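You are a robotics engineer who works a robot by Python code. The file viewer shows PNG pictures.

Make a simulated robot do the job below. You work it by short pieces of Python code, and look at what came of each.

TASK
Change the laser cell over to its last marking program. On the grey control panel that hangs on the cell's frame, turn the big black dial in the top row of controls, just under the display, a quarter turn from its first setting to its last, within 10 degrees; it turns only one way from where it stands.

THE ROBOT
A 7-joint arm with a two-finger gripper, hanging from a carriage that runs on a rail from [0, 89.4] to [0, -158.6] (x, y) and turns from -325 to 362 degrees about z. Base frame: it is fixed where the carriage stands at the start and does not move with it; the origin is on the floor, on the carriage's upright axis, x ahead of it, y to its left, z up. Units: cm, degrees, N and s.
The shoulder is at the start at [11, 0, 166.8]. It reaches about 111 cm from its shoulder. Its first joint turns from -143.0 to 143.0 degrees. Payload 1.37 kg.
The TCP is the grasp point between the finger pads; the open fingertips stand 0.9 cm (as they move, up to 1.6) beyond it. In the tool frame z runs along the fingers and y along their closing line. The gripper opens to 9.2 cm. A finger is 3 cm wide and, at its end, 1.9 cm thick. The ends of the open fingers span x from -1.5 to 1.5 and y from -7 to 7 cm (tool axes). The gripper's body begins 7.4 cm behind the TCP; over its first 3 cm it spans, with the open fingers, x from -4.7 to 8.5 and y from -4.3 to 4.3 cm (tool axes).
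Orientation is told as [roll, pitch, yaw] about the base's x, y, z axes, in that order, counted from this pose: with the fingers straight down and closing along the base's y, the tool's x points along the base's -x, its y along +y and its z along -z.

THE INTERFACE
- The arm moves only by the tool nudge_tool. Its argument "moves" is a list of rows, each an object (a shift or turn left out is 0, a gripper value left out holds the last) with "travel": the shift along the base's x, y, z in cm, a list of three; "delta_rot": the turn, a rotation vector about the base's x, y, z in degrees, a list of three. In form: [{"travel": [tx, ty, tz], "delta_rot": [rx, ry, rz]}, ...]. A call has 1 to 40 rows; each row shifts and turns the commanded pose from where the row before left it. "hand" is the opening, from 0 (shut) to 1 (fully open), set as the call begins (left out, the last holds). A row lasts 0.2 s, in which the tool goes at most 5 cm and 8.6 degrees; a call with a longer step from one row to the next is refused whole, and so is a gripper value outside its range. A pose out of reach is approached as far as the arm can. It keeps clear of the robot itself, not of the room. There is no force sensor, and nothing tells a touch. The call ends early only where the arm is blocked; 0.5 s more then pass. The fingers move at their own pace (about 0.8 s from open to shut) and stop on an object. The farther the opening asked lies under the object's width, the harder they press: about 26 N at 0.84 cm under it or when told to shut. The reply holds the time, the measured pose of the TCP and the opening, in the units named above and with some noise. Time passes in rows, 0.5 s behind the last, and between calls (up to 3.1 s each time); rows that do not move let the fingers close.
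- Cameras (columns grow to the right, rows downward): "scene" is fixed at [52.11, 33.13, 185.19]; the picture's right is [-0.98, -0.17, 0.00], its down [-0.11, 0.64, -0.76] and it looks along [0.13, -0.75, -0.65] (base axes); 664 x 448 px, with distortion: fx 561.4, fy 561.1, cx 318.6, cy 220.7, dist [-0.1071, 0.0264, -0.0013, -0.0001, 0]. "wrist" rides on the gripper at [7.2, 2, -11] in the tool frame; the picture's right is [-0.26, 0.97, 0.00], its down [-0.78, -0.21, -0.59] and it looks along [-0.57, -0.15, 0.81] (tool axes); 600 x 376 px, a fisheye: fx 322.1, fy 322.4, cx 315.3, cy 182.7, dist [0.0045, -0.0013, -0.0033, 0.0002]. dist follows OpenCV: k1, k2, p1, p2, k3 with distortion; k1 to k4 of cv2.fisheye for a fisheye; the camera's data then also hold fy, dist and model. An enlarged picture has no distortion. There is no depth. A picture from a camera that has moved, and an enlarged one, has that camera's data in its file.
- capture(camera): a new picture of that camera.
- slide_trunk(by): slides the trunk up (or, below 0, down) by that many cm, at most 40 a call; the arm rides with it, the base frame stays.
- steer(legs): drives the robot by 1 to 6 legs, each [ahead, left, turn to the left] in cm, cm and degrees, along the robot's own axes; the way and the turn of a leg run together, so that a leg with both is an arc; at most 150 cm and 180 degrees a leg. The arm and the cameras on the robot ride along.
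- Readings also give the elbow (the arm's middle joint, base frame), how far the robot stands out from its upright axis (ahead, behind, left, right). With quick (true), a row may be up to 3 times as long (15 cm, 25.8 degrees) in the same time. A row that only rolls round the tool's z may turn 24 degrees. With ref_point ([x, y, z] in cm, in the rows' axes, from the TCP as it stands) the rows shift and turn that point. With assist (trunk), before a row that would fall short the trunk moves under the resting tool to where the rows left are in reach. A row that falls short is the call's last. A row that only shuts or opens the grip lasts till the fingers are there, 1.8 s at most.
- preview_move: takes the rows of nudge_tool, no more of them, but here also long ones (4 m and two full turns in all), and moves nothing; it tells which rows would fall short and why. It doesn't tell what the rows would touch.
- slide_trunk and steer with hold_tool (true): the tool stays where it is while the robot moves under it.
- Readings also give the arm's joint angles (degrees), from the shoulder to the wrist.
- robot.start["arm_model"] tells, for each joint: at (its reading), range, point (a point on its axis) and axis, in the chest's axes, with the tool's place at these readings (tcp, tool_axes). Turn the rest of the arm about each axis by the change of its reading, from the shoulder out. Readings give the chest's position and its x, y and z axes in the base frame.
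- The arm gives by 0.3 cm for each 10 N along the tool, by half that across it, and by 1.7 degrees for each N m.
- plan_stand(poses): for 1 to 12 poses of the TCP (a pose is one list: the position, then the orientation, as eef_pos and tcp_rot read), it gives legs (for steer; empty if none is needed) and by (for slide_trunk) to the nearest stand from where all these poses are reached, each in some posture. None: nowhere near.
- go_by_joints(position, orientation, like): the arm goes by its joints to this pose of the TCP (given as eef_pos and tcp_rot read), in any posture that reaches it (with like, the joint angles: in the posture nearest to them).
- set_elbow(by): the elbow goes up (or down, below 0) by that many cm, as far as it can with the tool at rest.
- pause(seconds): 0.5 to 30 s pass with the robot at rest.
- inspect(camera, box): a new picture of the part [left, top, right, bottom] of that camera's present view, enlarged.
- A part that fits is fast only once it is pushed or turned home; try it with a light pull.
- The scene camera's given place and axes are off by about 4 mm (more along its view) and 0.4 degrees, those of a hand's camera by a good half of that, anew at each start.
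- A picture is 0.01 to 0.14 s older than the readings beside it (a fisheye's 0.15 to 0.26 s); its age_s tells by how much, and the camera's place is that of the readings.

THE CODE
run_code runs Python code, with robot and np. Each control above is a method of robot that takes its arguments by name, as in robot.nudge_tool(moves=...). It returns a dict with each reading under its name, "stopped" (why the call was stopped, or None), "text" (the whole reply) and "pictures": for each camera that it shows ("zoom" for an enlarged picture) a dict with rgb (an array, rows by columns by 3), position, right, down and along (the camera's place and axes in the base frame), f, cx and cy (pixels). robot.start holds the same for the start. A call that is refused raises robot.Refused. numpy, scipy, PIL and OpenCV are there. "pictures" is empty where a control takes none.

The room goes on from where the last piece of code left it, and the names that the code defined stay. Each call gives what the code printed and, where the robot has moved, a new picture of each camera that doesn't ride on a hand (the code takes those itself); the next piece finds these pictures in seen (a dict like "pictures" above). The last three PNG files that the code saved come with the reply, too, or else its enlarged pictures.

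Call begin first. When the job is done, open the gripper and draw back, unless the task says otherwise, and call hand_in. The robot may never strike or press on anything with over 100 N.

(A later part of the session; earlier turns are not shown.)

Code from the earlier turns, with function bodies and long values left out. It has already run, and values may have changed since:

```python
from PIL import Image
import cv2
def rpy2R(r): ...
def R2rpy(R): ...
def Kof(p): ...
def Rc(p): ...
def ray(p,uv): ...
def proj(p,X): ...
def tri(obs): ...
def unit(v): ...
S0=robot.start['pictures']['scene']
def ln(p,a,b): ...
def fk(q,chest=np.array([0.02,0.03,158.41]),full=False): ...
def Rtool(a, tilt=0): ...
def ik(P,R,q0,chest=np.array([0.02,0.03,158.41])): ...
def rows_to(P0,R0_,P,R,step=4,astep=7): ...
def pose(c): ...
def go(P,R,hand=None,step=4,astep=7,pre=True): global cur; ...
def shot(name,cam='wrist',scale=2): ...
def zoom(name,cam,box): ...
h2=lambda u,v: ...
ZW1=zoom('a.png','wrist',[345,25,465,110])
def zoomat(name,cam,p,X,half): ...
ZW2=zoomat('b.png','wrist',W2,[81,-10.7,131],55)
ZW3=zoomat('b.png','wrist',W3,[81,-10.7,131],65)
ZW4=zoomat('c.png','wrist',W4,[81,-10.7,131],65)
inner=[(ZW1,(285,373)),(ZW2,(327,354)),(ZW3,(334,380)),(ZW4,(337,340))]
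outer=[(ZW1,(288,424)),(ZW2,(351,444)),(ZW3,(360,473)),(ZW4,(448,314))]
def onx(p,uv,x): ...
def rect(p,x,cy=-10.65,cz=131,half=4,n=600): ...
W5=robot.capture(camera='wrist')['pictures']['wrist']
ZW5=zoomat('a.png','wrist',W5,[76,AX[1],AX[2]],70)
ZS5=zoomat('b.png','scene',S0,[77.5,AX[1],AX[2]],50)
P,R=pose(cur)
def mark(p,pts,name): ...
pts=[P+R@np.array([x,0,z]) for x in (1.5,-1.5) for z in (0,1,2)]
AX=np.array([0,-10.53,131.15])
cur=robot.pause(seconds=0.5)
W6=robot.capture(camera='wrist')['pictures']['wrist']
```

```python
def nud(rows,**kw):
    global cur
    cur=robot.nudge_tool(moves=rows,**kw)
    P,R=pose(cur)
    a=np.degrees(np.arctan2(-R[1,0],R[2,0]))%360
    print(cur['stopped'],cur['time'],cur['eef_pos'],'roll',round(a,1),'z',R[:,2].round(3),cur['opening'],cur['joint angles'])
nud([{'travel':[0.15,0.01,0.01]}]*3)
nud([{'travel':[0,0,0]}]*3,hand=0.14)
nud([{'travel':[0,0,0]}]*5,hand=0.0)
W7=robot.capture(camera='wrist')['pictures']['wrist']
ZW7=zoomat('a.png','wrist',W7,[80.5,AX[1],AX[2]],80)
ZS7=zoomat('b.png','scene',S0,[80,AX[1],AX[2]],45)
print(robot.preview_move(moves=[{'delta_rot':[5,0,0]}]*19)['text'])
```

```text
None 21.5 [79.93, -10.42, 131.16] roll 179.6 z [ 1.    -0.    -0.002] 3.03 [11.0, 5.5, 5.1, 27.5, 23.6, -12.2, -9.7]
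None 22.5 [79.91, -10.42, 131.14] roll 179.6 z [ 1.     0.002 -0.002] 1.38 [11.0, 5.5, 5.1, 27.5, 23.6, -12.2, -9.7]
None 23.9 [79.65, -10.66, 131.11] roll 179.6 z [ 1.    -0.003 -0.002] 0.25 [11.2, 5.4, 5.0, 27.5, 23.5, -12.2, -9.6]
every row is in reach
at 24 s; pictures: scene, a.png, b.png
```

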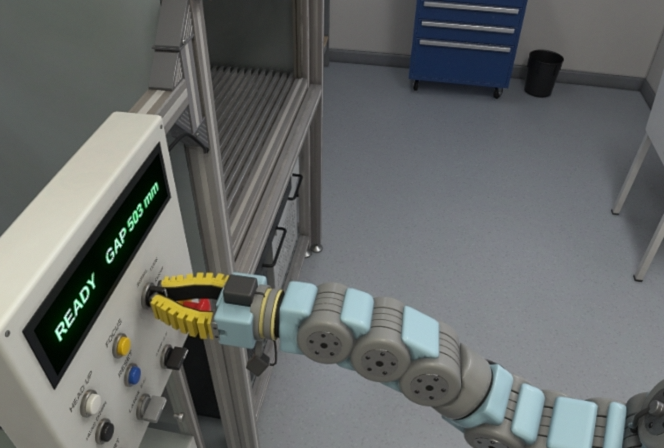

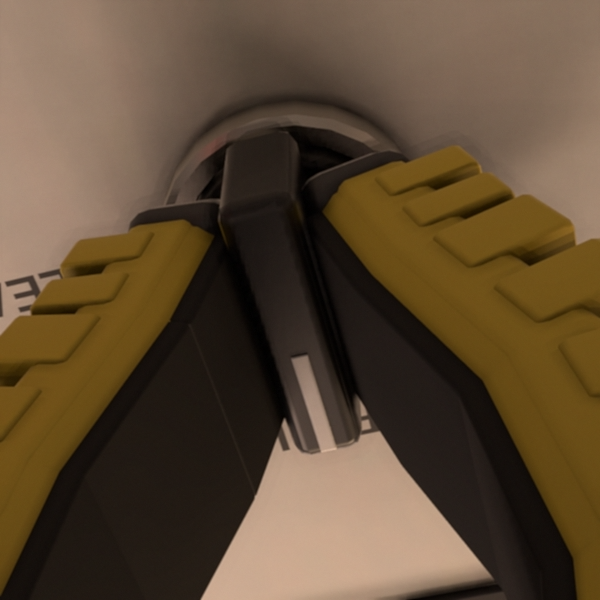

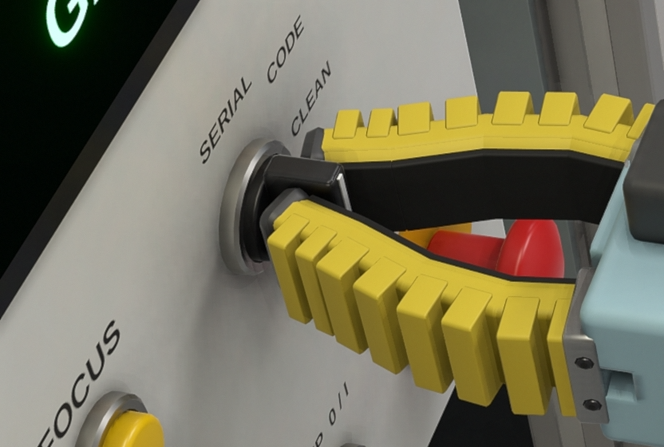

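```python
nud([{'delta_rot':[3,0,0]}]*15)
cur=robot.pause(seconds=0.5)
W8=robot.capture(camera='wrist')['pictures']['wrist']
ZW8=zoomat('a.png','wrist',W8,[80.5,AX[1],AX[2]],80)
ZS8=zoomat('b.png','scene',S0,[80,AX[1],AX[2]],45)
Image.fromarray(rect(ZW8,79.83,cy=-10.5,cz=131.15,half=3)).save('c.png')
```

```text
None 27.2 [79.74, -10.65, 131.2] roll 224.5 z [ 1.    -0.001 -0.002] 0.1 [22.7, 5.0, -12.0, 27.5, 21.2, -15.0, 5.3]
at 28 s; pictures: scene, a.png, b.png, c.png
```

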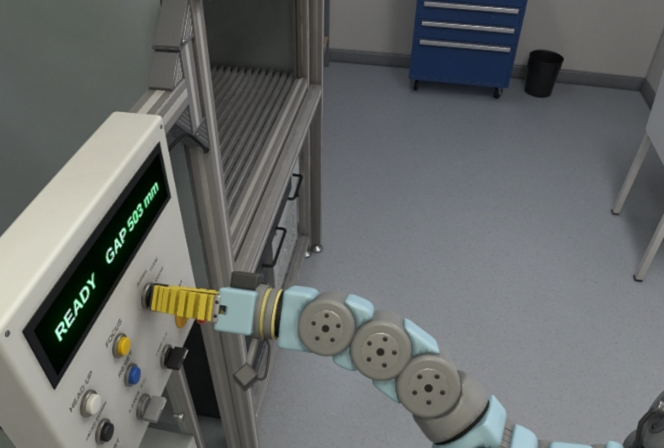

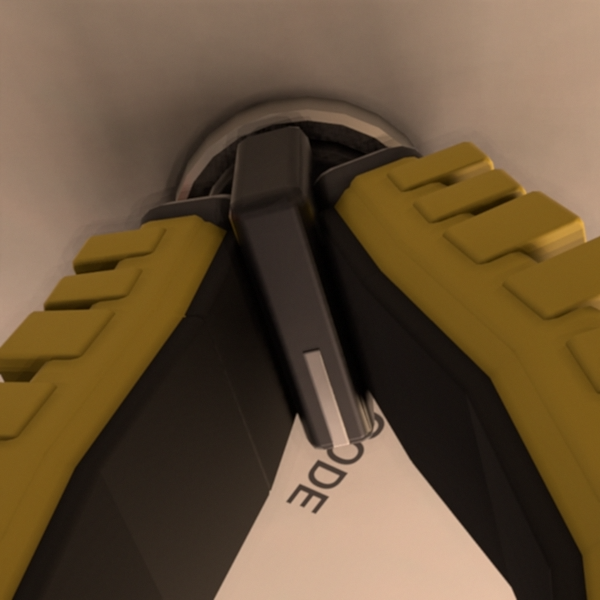

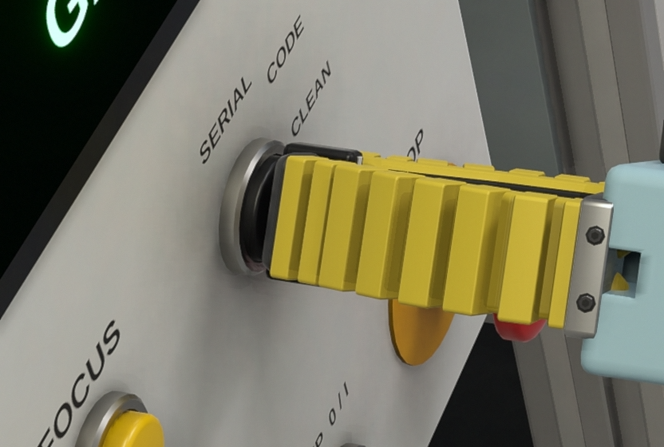

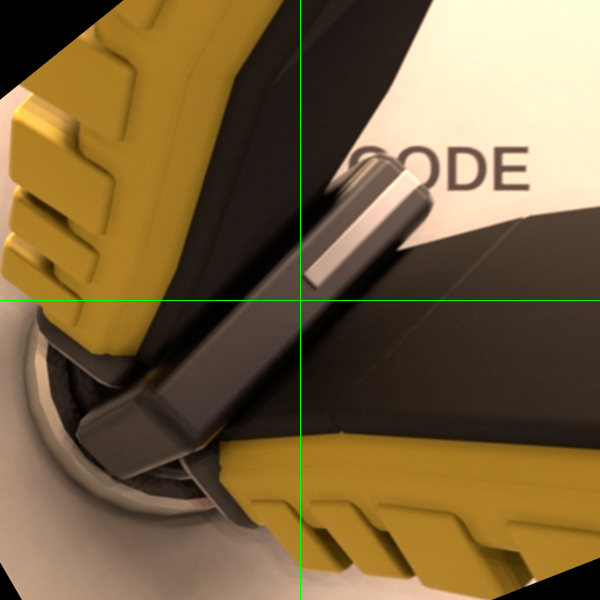

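```python
nud([{'delta_rot':[3.03,0,0]}]*15)
cur=robot.pause(seconds=0.5)
W9=robot.capture(camera='wrist')['pictures']['wrist']
ZW9=zoomat('a.png','wrist',W9,[80.5,AX[1],AX[2]],80)
ZS9=zoomat('b.png','scene',S0,[80,AX[1],AX[2]],45)
Image.fromarray(rect(ZW9,79.83,cy=-10.5,cz=131.15,half=3)).save('c.png')
```

```text
None 31.0 [79.71, -10.72, 131.18] roll 270.0 z [ 1.    -0.005 -0.003] 0.18 [35.0, 3.3, -28.6, 26.3, 14.0, -16.8, 23.3]
at 32 s; pictures: scene, a.png, b.png, c.png
```

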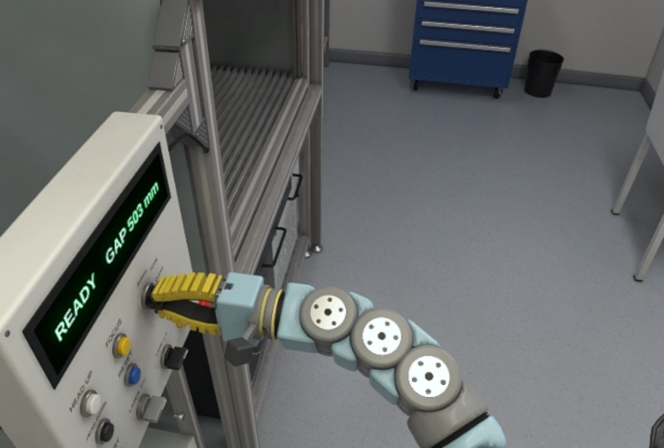

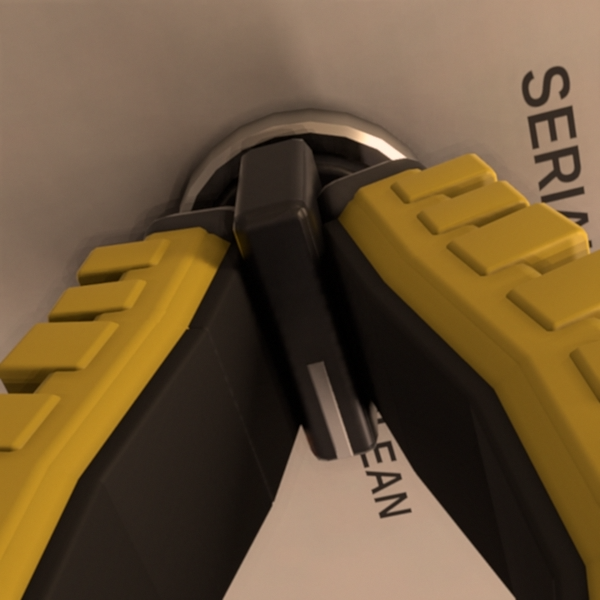

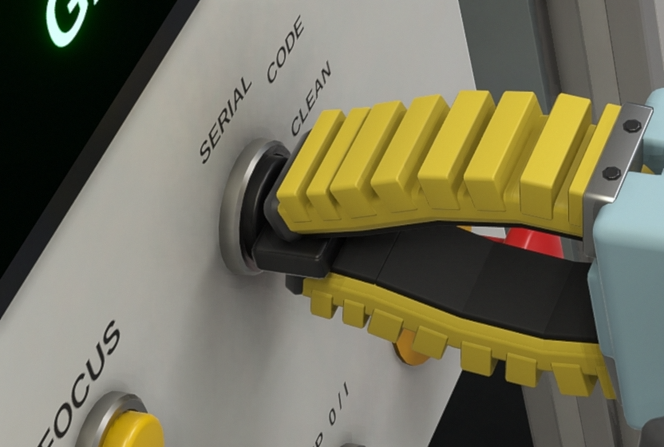

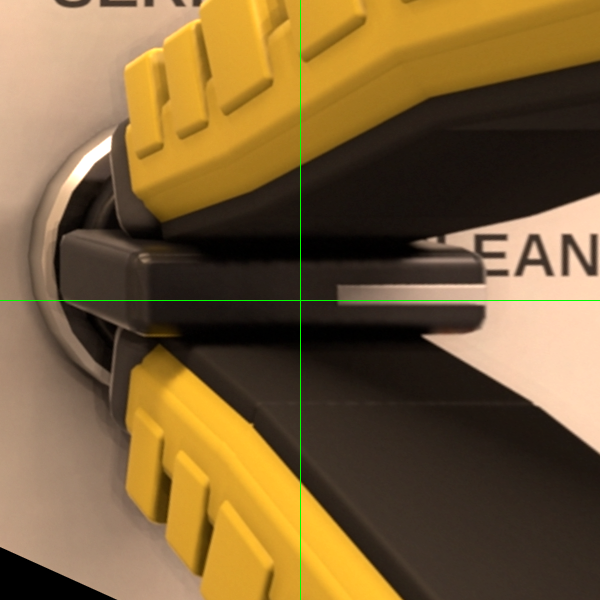

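```python
nud([{'travel':[0,0,0]}]*5,hand=0.32)
nud([{'travel':[-1,0,0]}]*7)
cur=robot.pause(seconds=1)
W10=robot.capture(camera='wrist')['pictures']['wrist']
ZW10=zoomat('a.png','wrist',W10,[80.5,AX[1],AX[2]],70)
ZS10=zoomat('b.png','scene',S0,[80,AX[1],AX[2]],45)
im=rect(ZW10,79.83,cy=-10.5,cz=131.15,half=4)
Image.fromarray(im).save('c.png')
```

```text
None 32.9 [79.89, -10.42, 131.06] roll 270.1 z [1.    0.005 0.002] 3.02 [35.2, 3.4, -28.5, 26.1, 14.9, -16.8, 23.1]
None 34.8 [72.81, -10.47, 131.17] roll 270.1 z [1.    0.005 0.002] 3.02 [28.2, 0.5, -29.5, 31.3, 15.1, -20.5, 21.3]
at 36 s; pictures: scene, a.png, b.png, c.png
```

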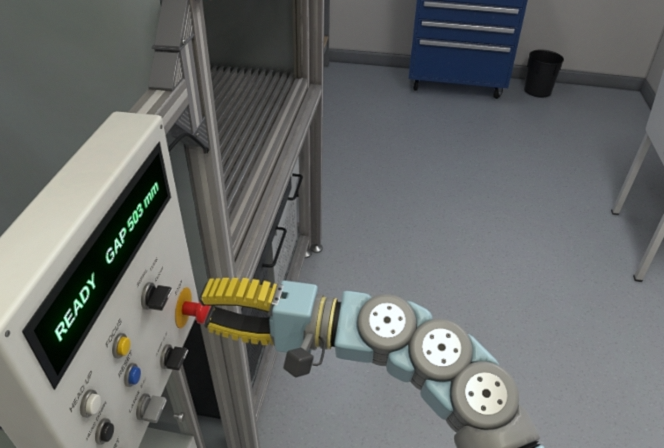

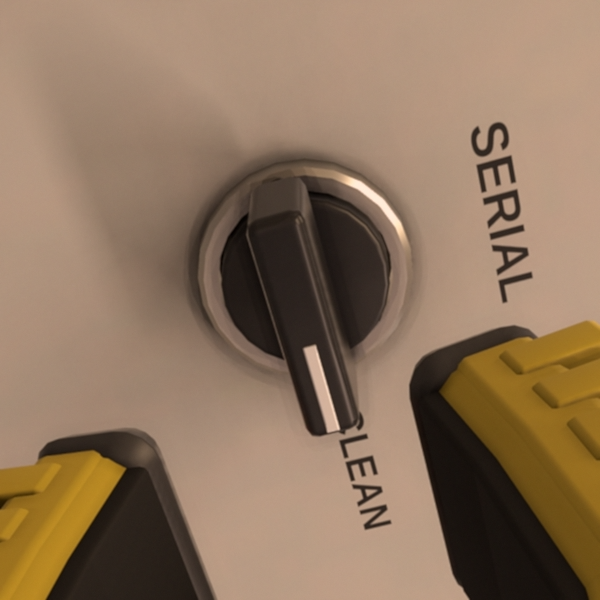

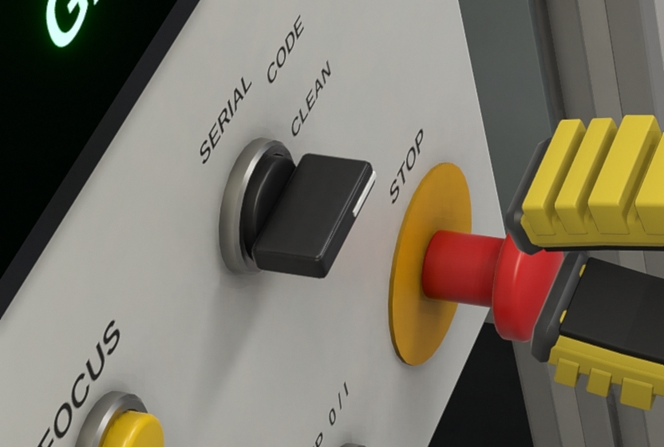

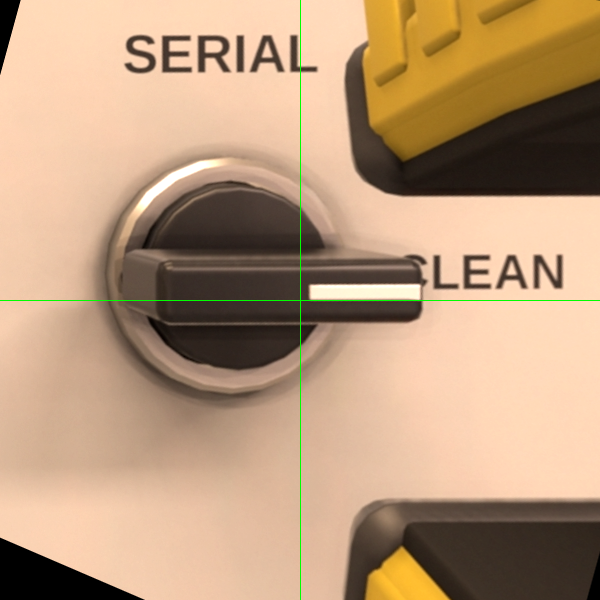

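```python
nud([{'travel':[-2,0,0]}]*6)
nud([{'travel':[0,0,0]}]*5,hand=1.0)
cur=robot.pause(seconds=3)
def ang(p,a,b):
    d=onx(p,b,79.83)-onx(p,a,79.83);return np.degrees(np.arctan2(-d[1],d[2]))
print('before',ang(ZW3,(334,380),(360,473)),'after',ang(ZW10,(309,346),(333,431)))
ZF=zoom('a.png','scene',[0,200,260,448])
WF=shot('b.png')
zoom('c.png','scene',[100,240,230,380]);print(cur['text'])
```

```text
None 37.8 [62.35, -10.49, 131.14] roll 270.3 z [ 1.    -0.     0.002] 3.02 [24.4, -3.6, -4.3, 36.6, 32.4, -18.1, 60.5]
None 39.8 [62.47, -10.45, 131.14] roll 270.2 z [ 1.    -0.     0.002] 9.21 [24.5, -3.6, -4.5, 36.6, 32.5, -18.2, 60.3]
before 0.500770907033708 after 90.1783714027503
time: 42.8
eef_pos: [62.48, -10.45, 131.13]
tcp_rot: [90.1, 0.2, -90.0]
opening: 9.21
joint angles: [24.5, -3.6, -4.5, 36.6, 32.5, -18.2, 60.3]
elbow: [21.77, -2.15, 116.48]
trunk travel left (down, up): [-50.0, 8.1]
robot x, y, heading: [0.18, -0.05, 0.1]
stands out: [63.6, 14.0, 11.4, 16.9]
chest position: [-0.1, 0.07, 158.26]
chest axes: [[1.0, 0.0, 0.0], [0.0, 1.0, 0.0], [0.0, 0.0, 1.0]]
at 43 s; pictures: scene, a.png, b.png, c.png
```

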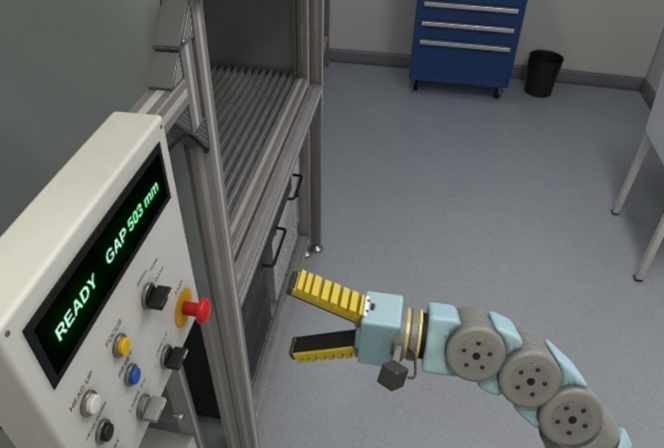

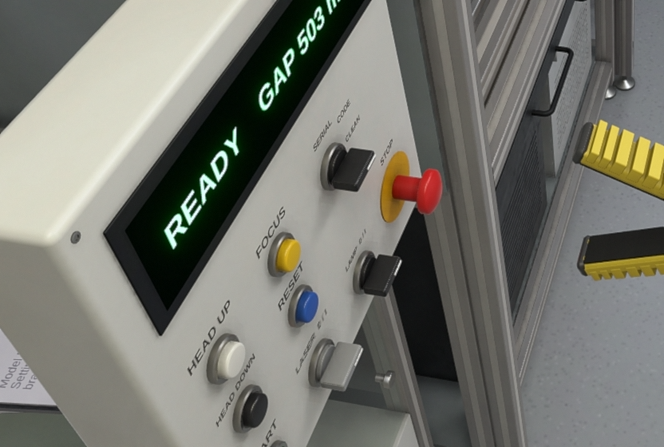

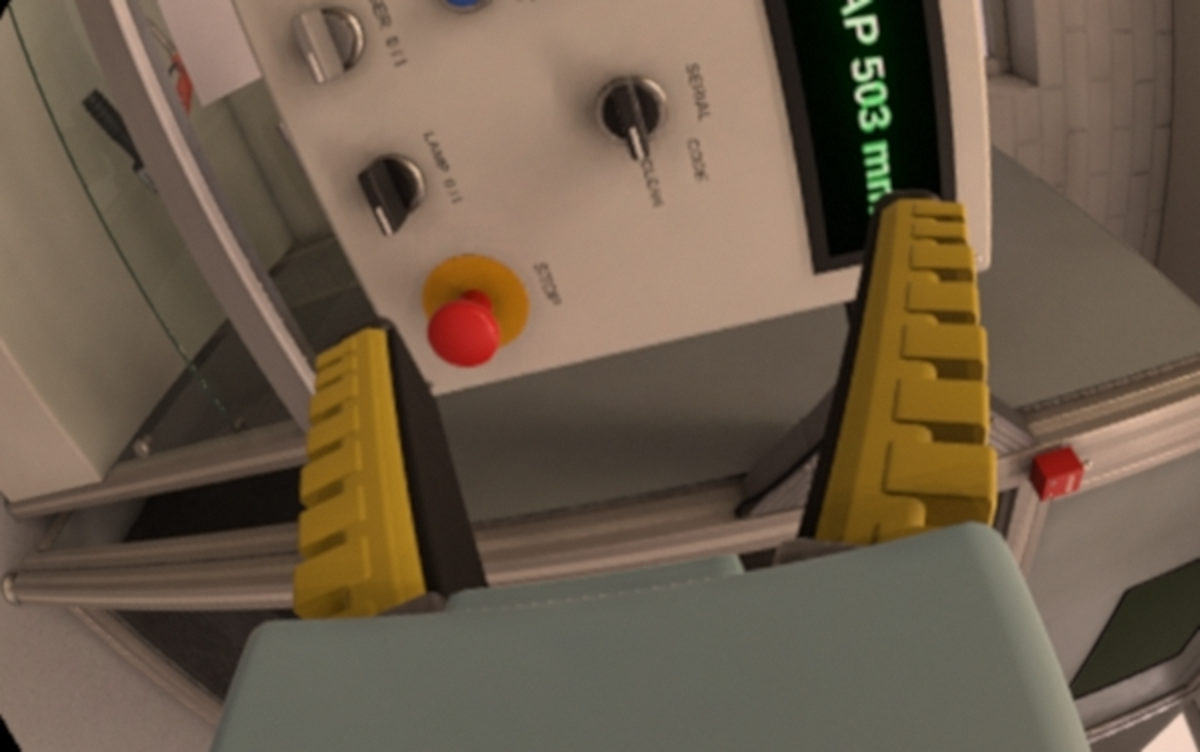

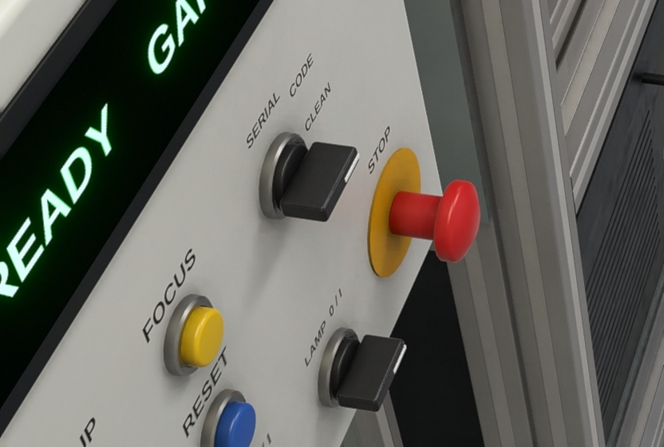

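Request:
hand_in()

```text
Handed in.
```

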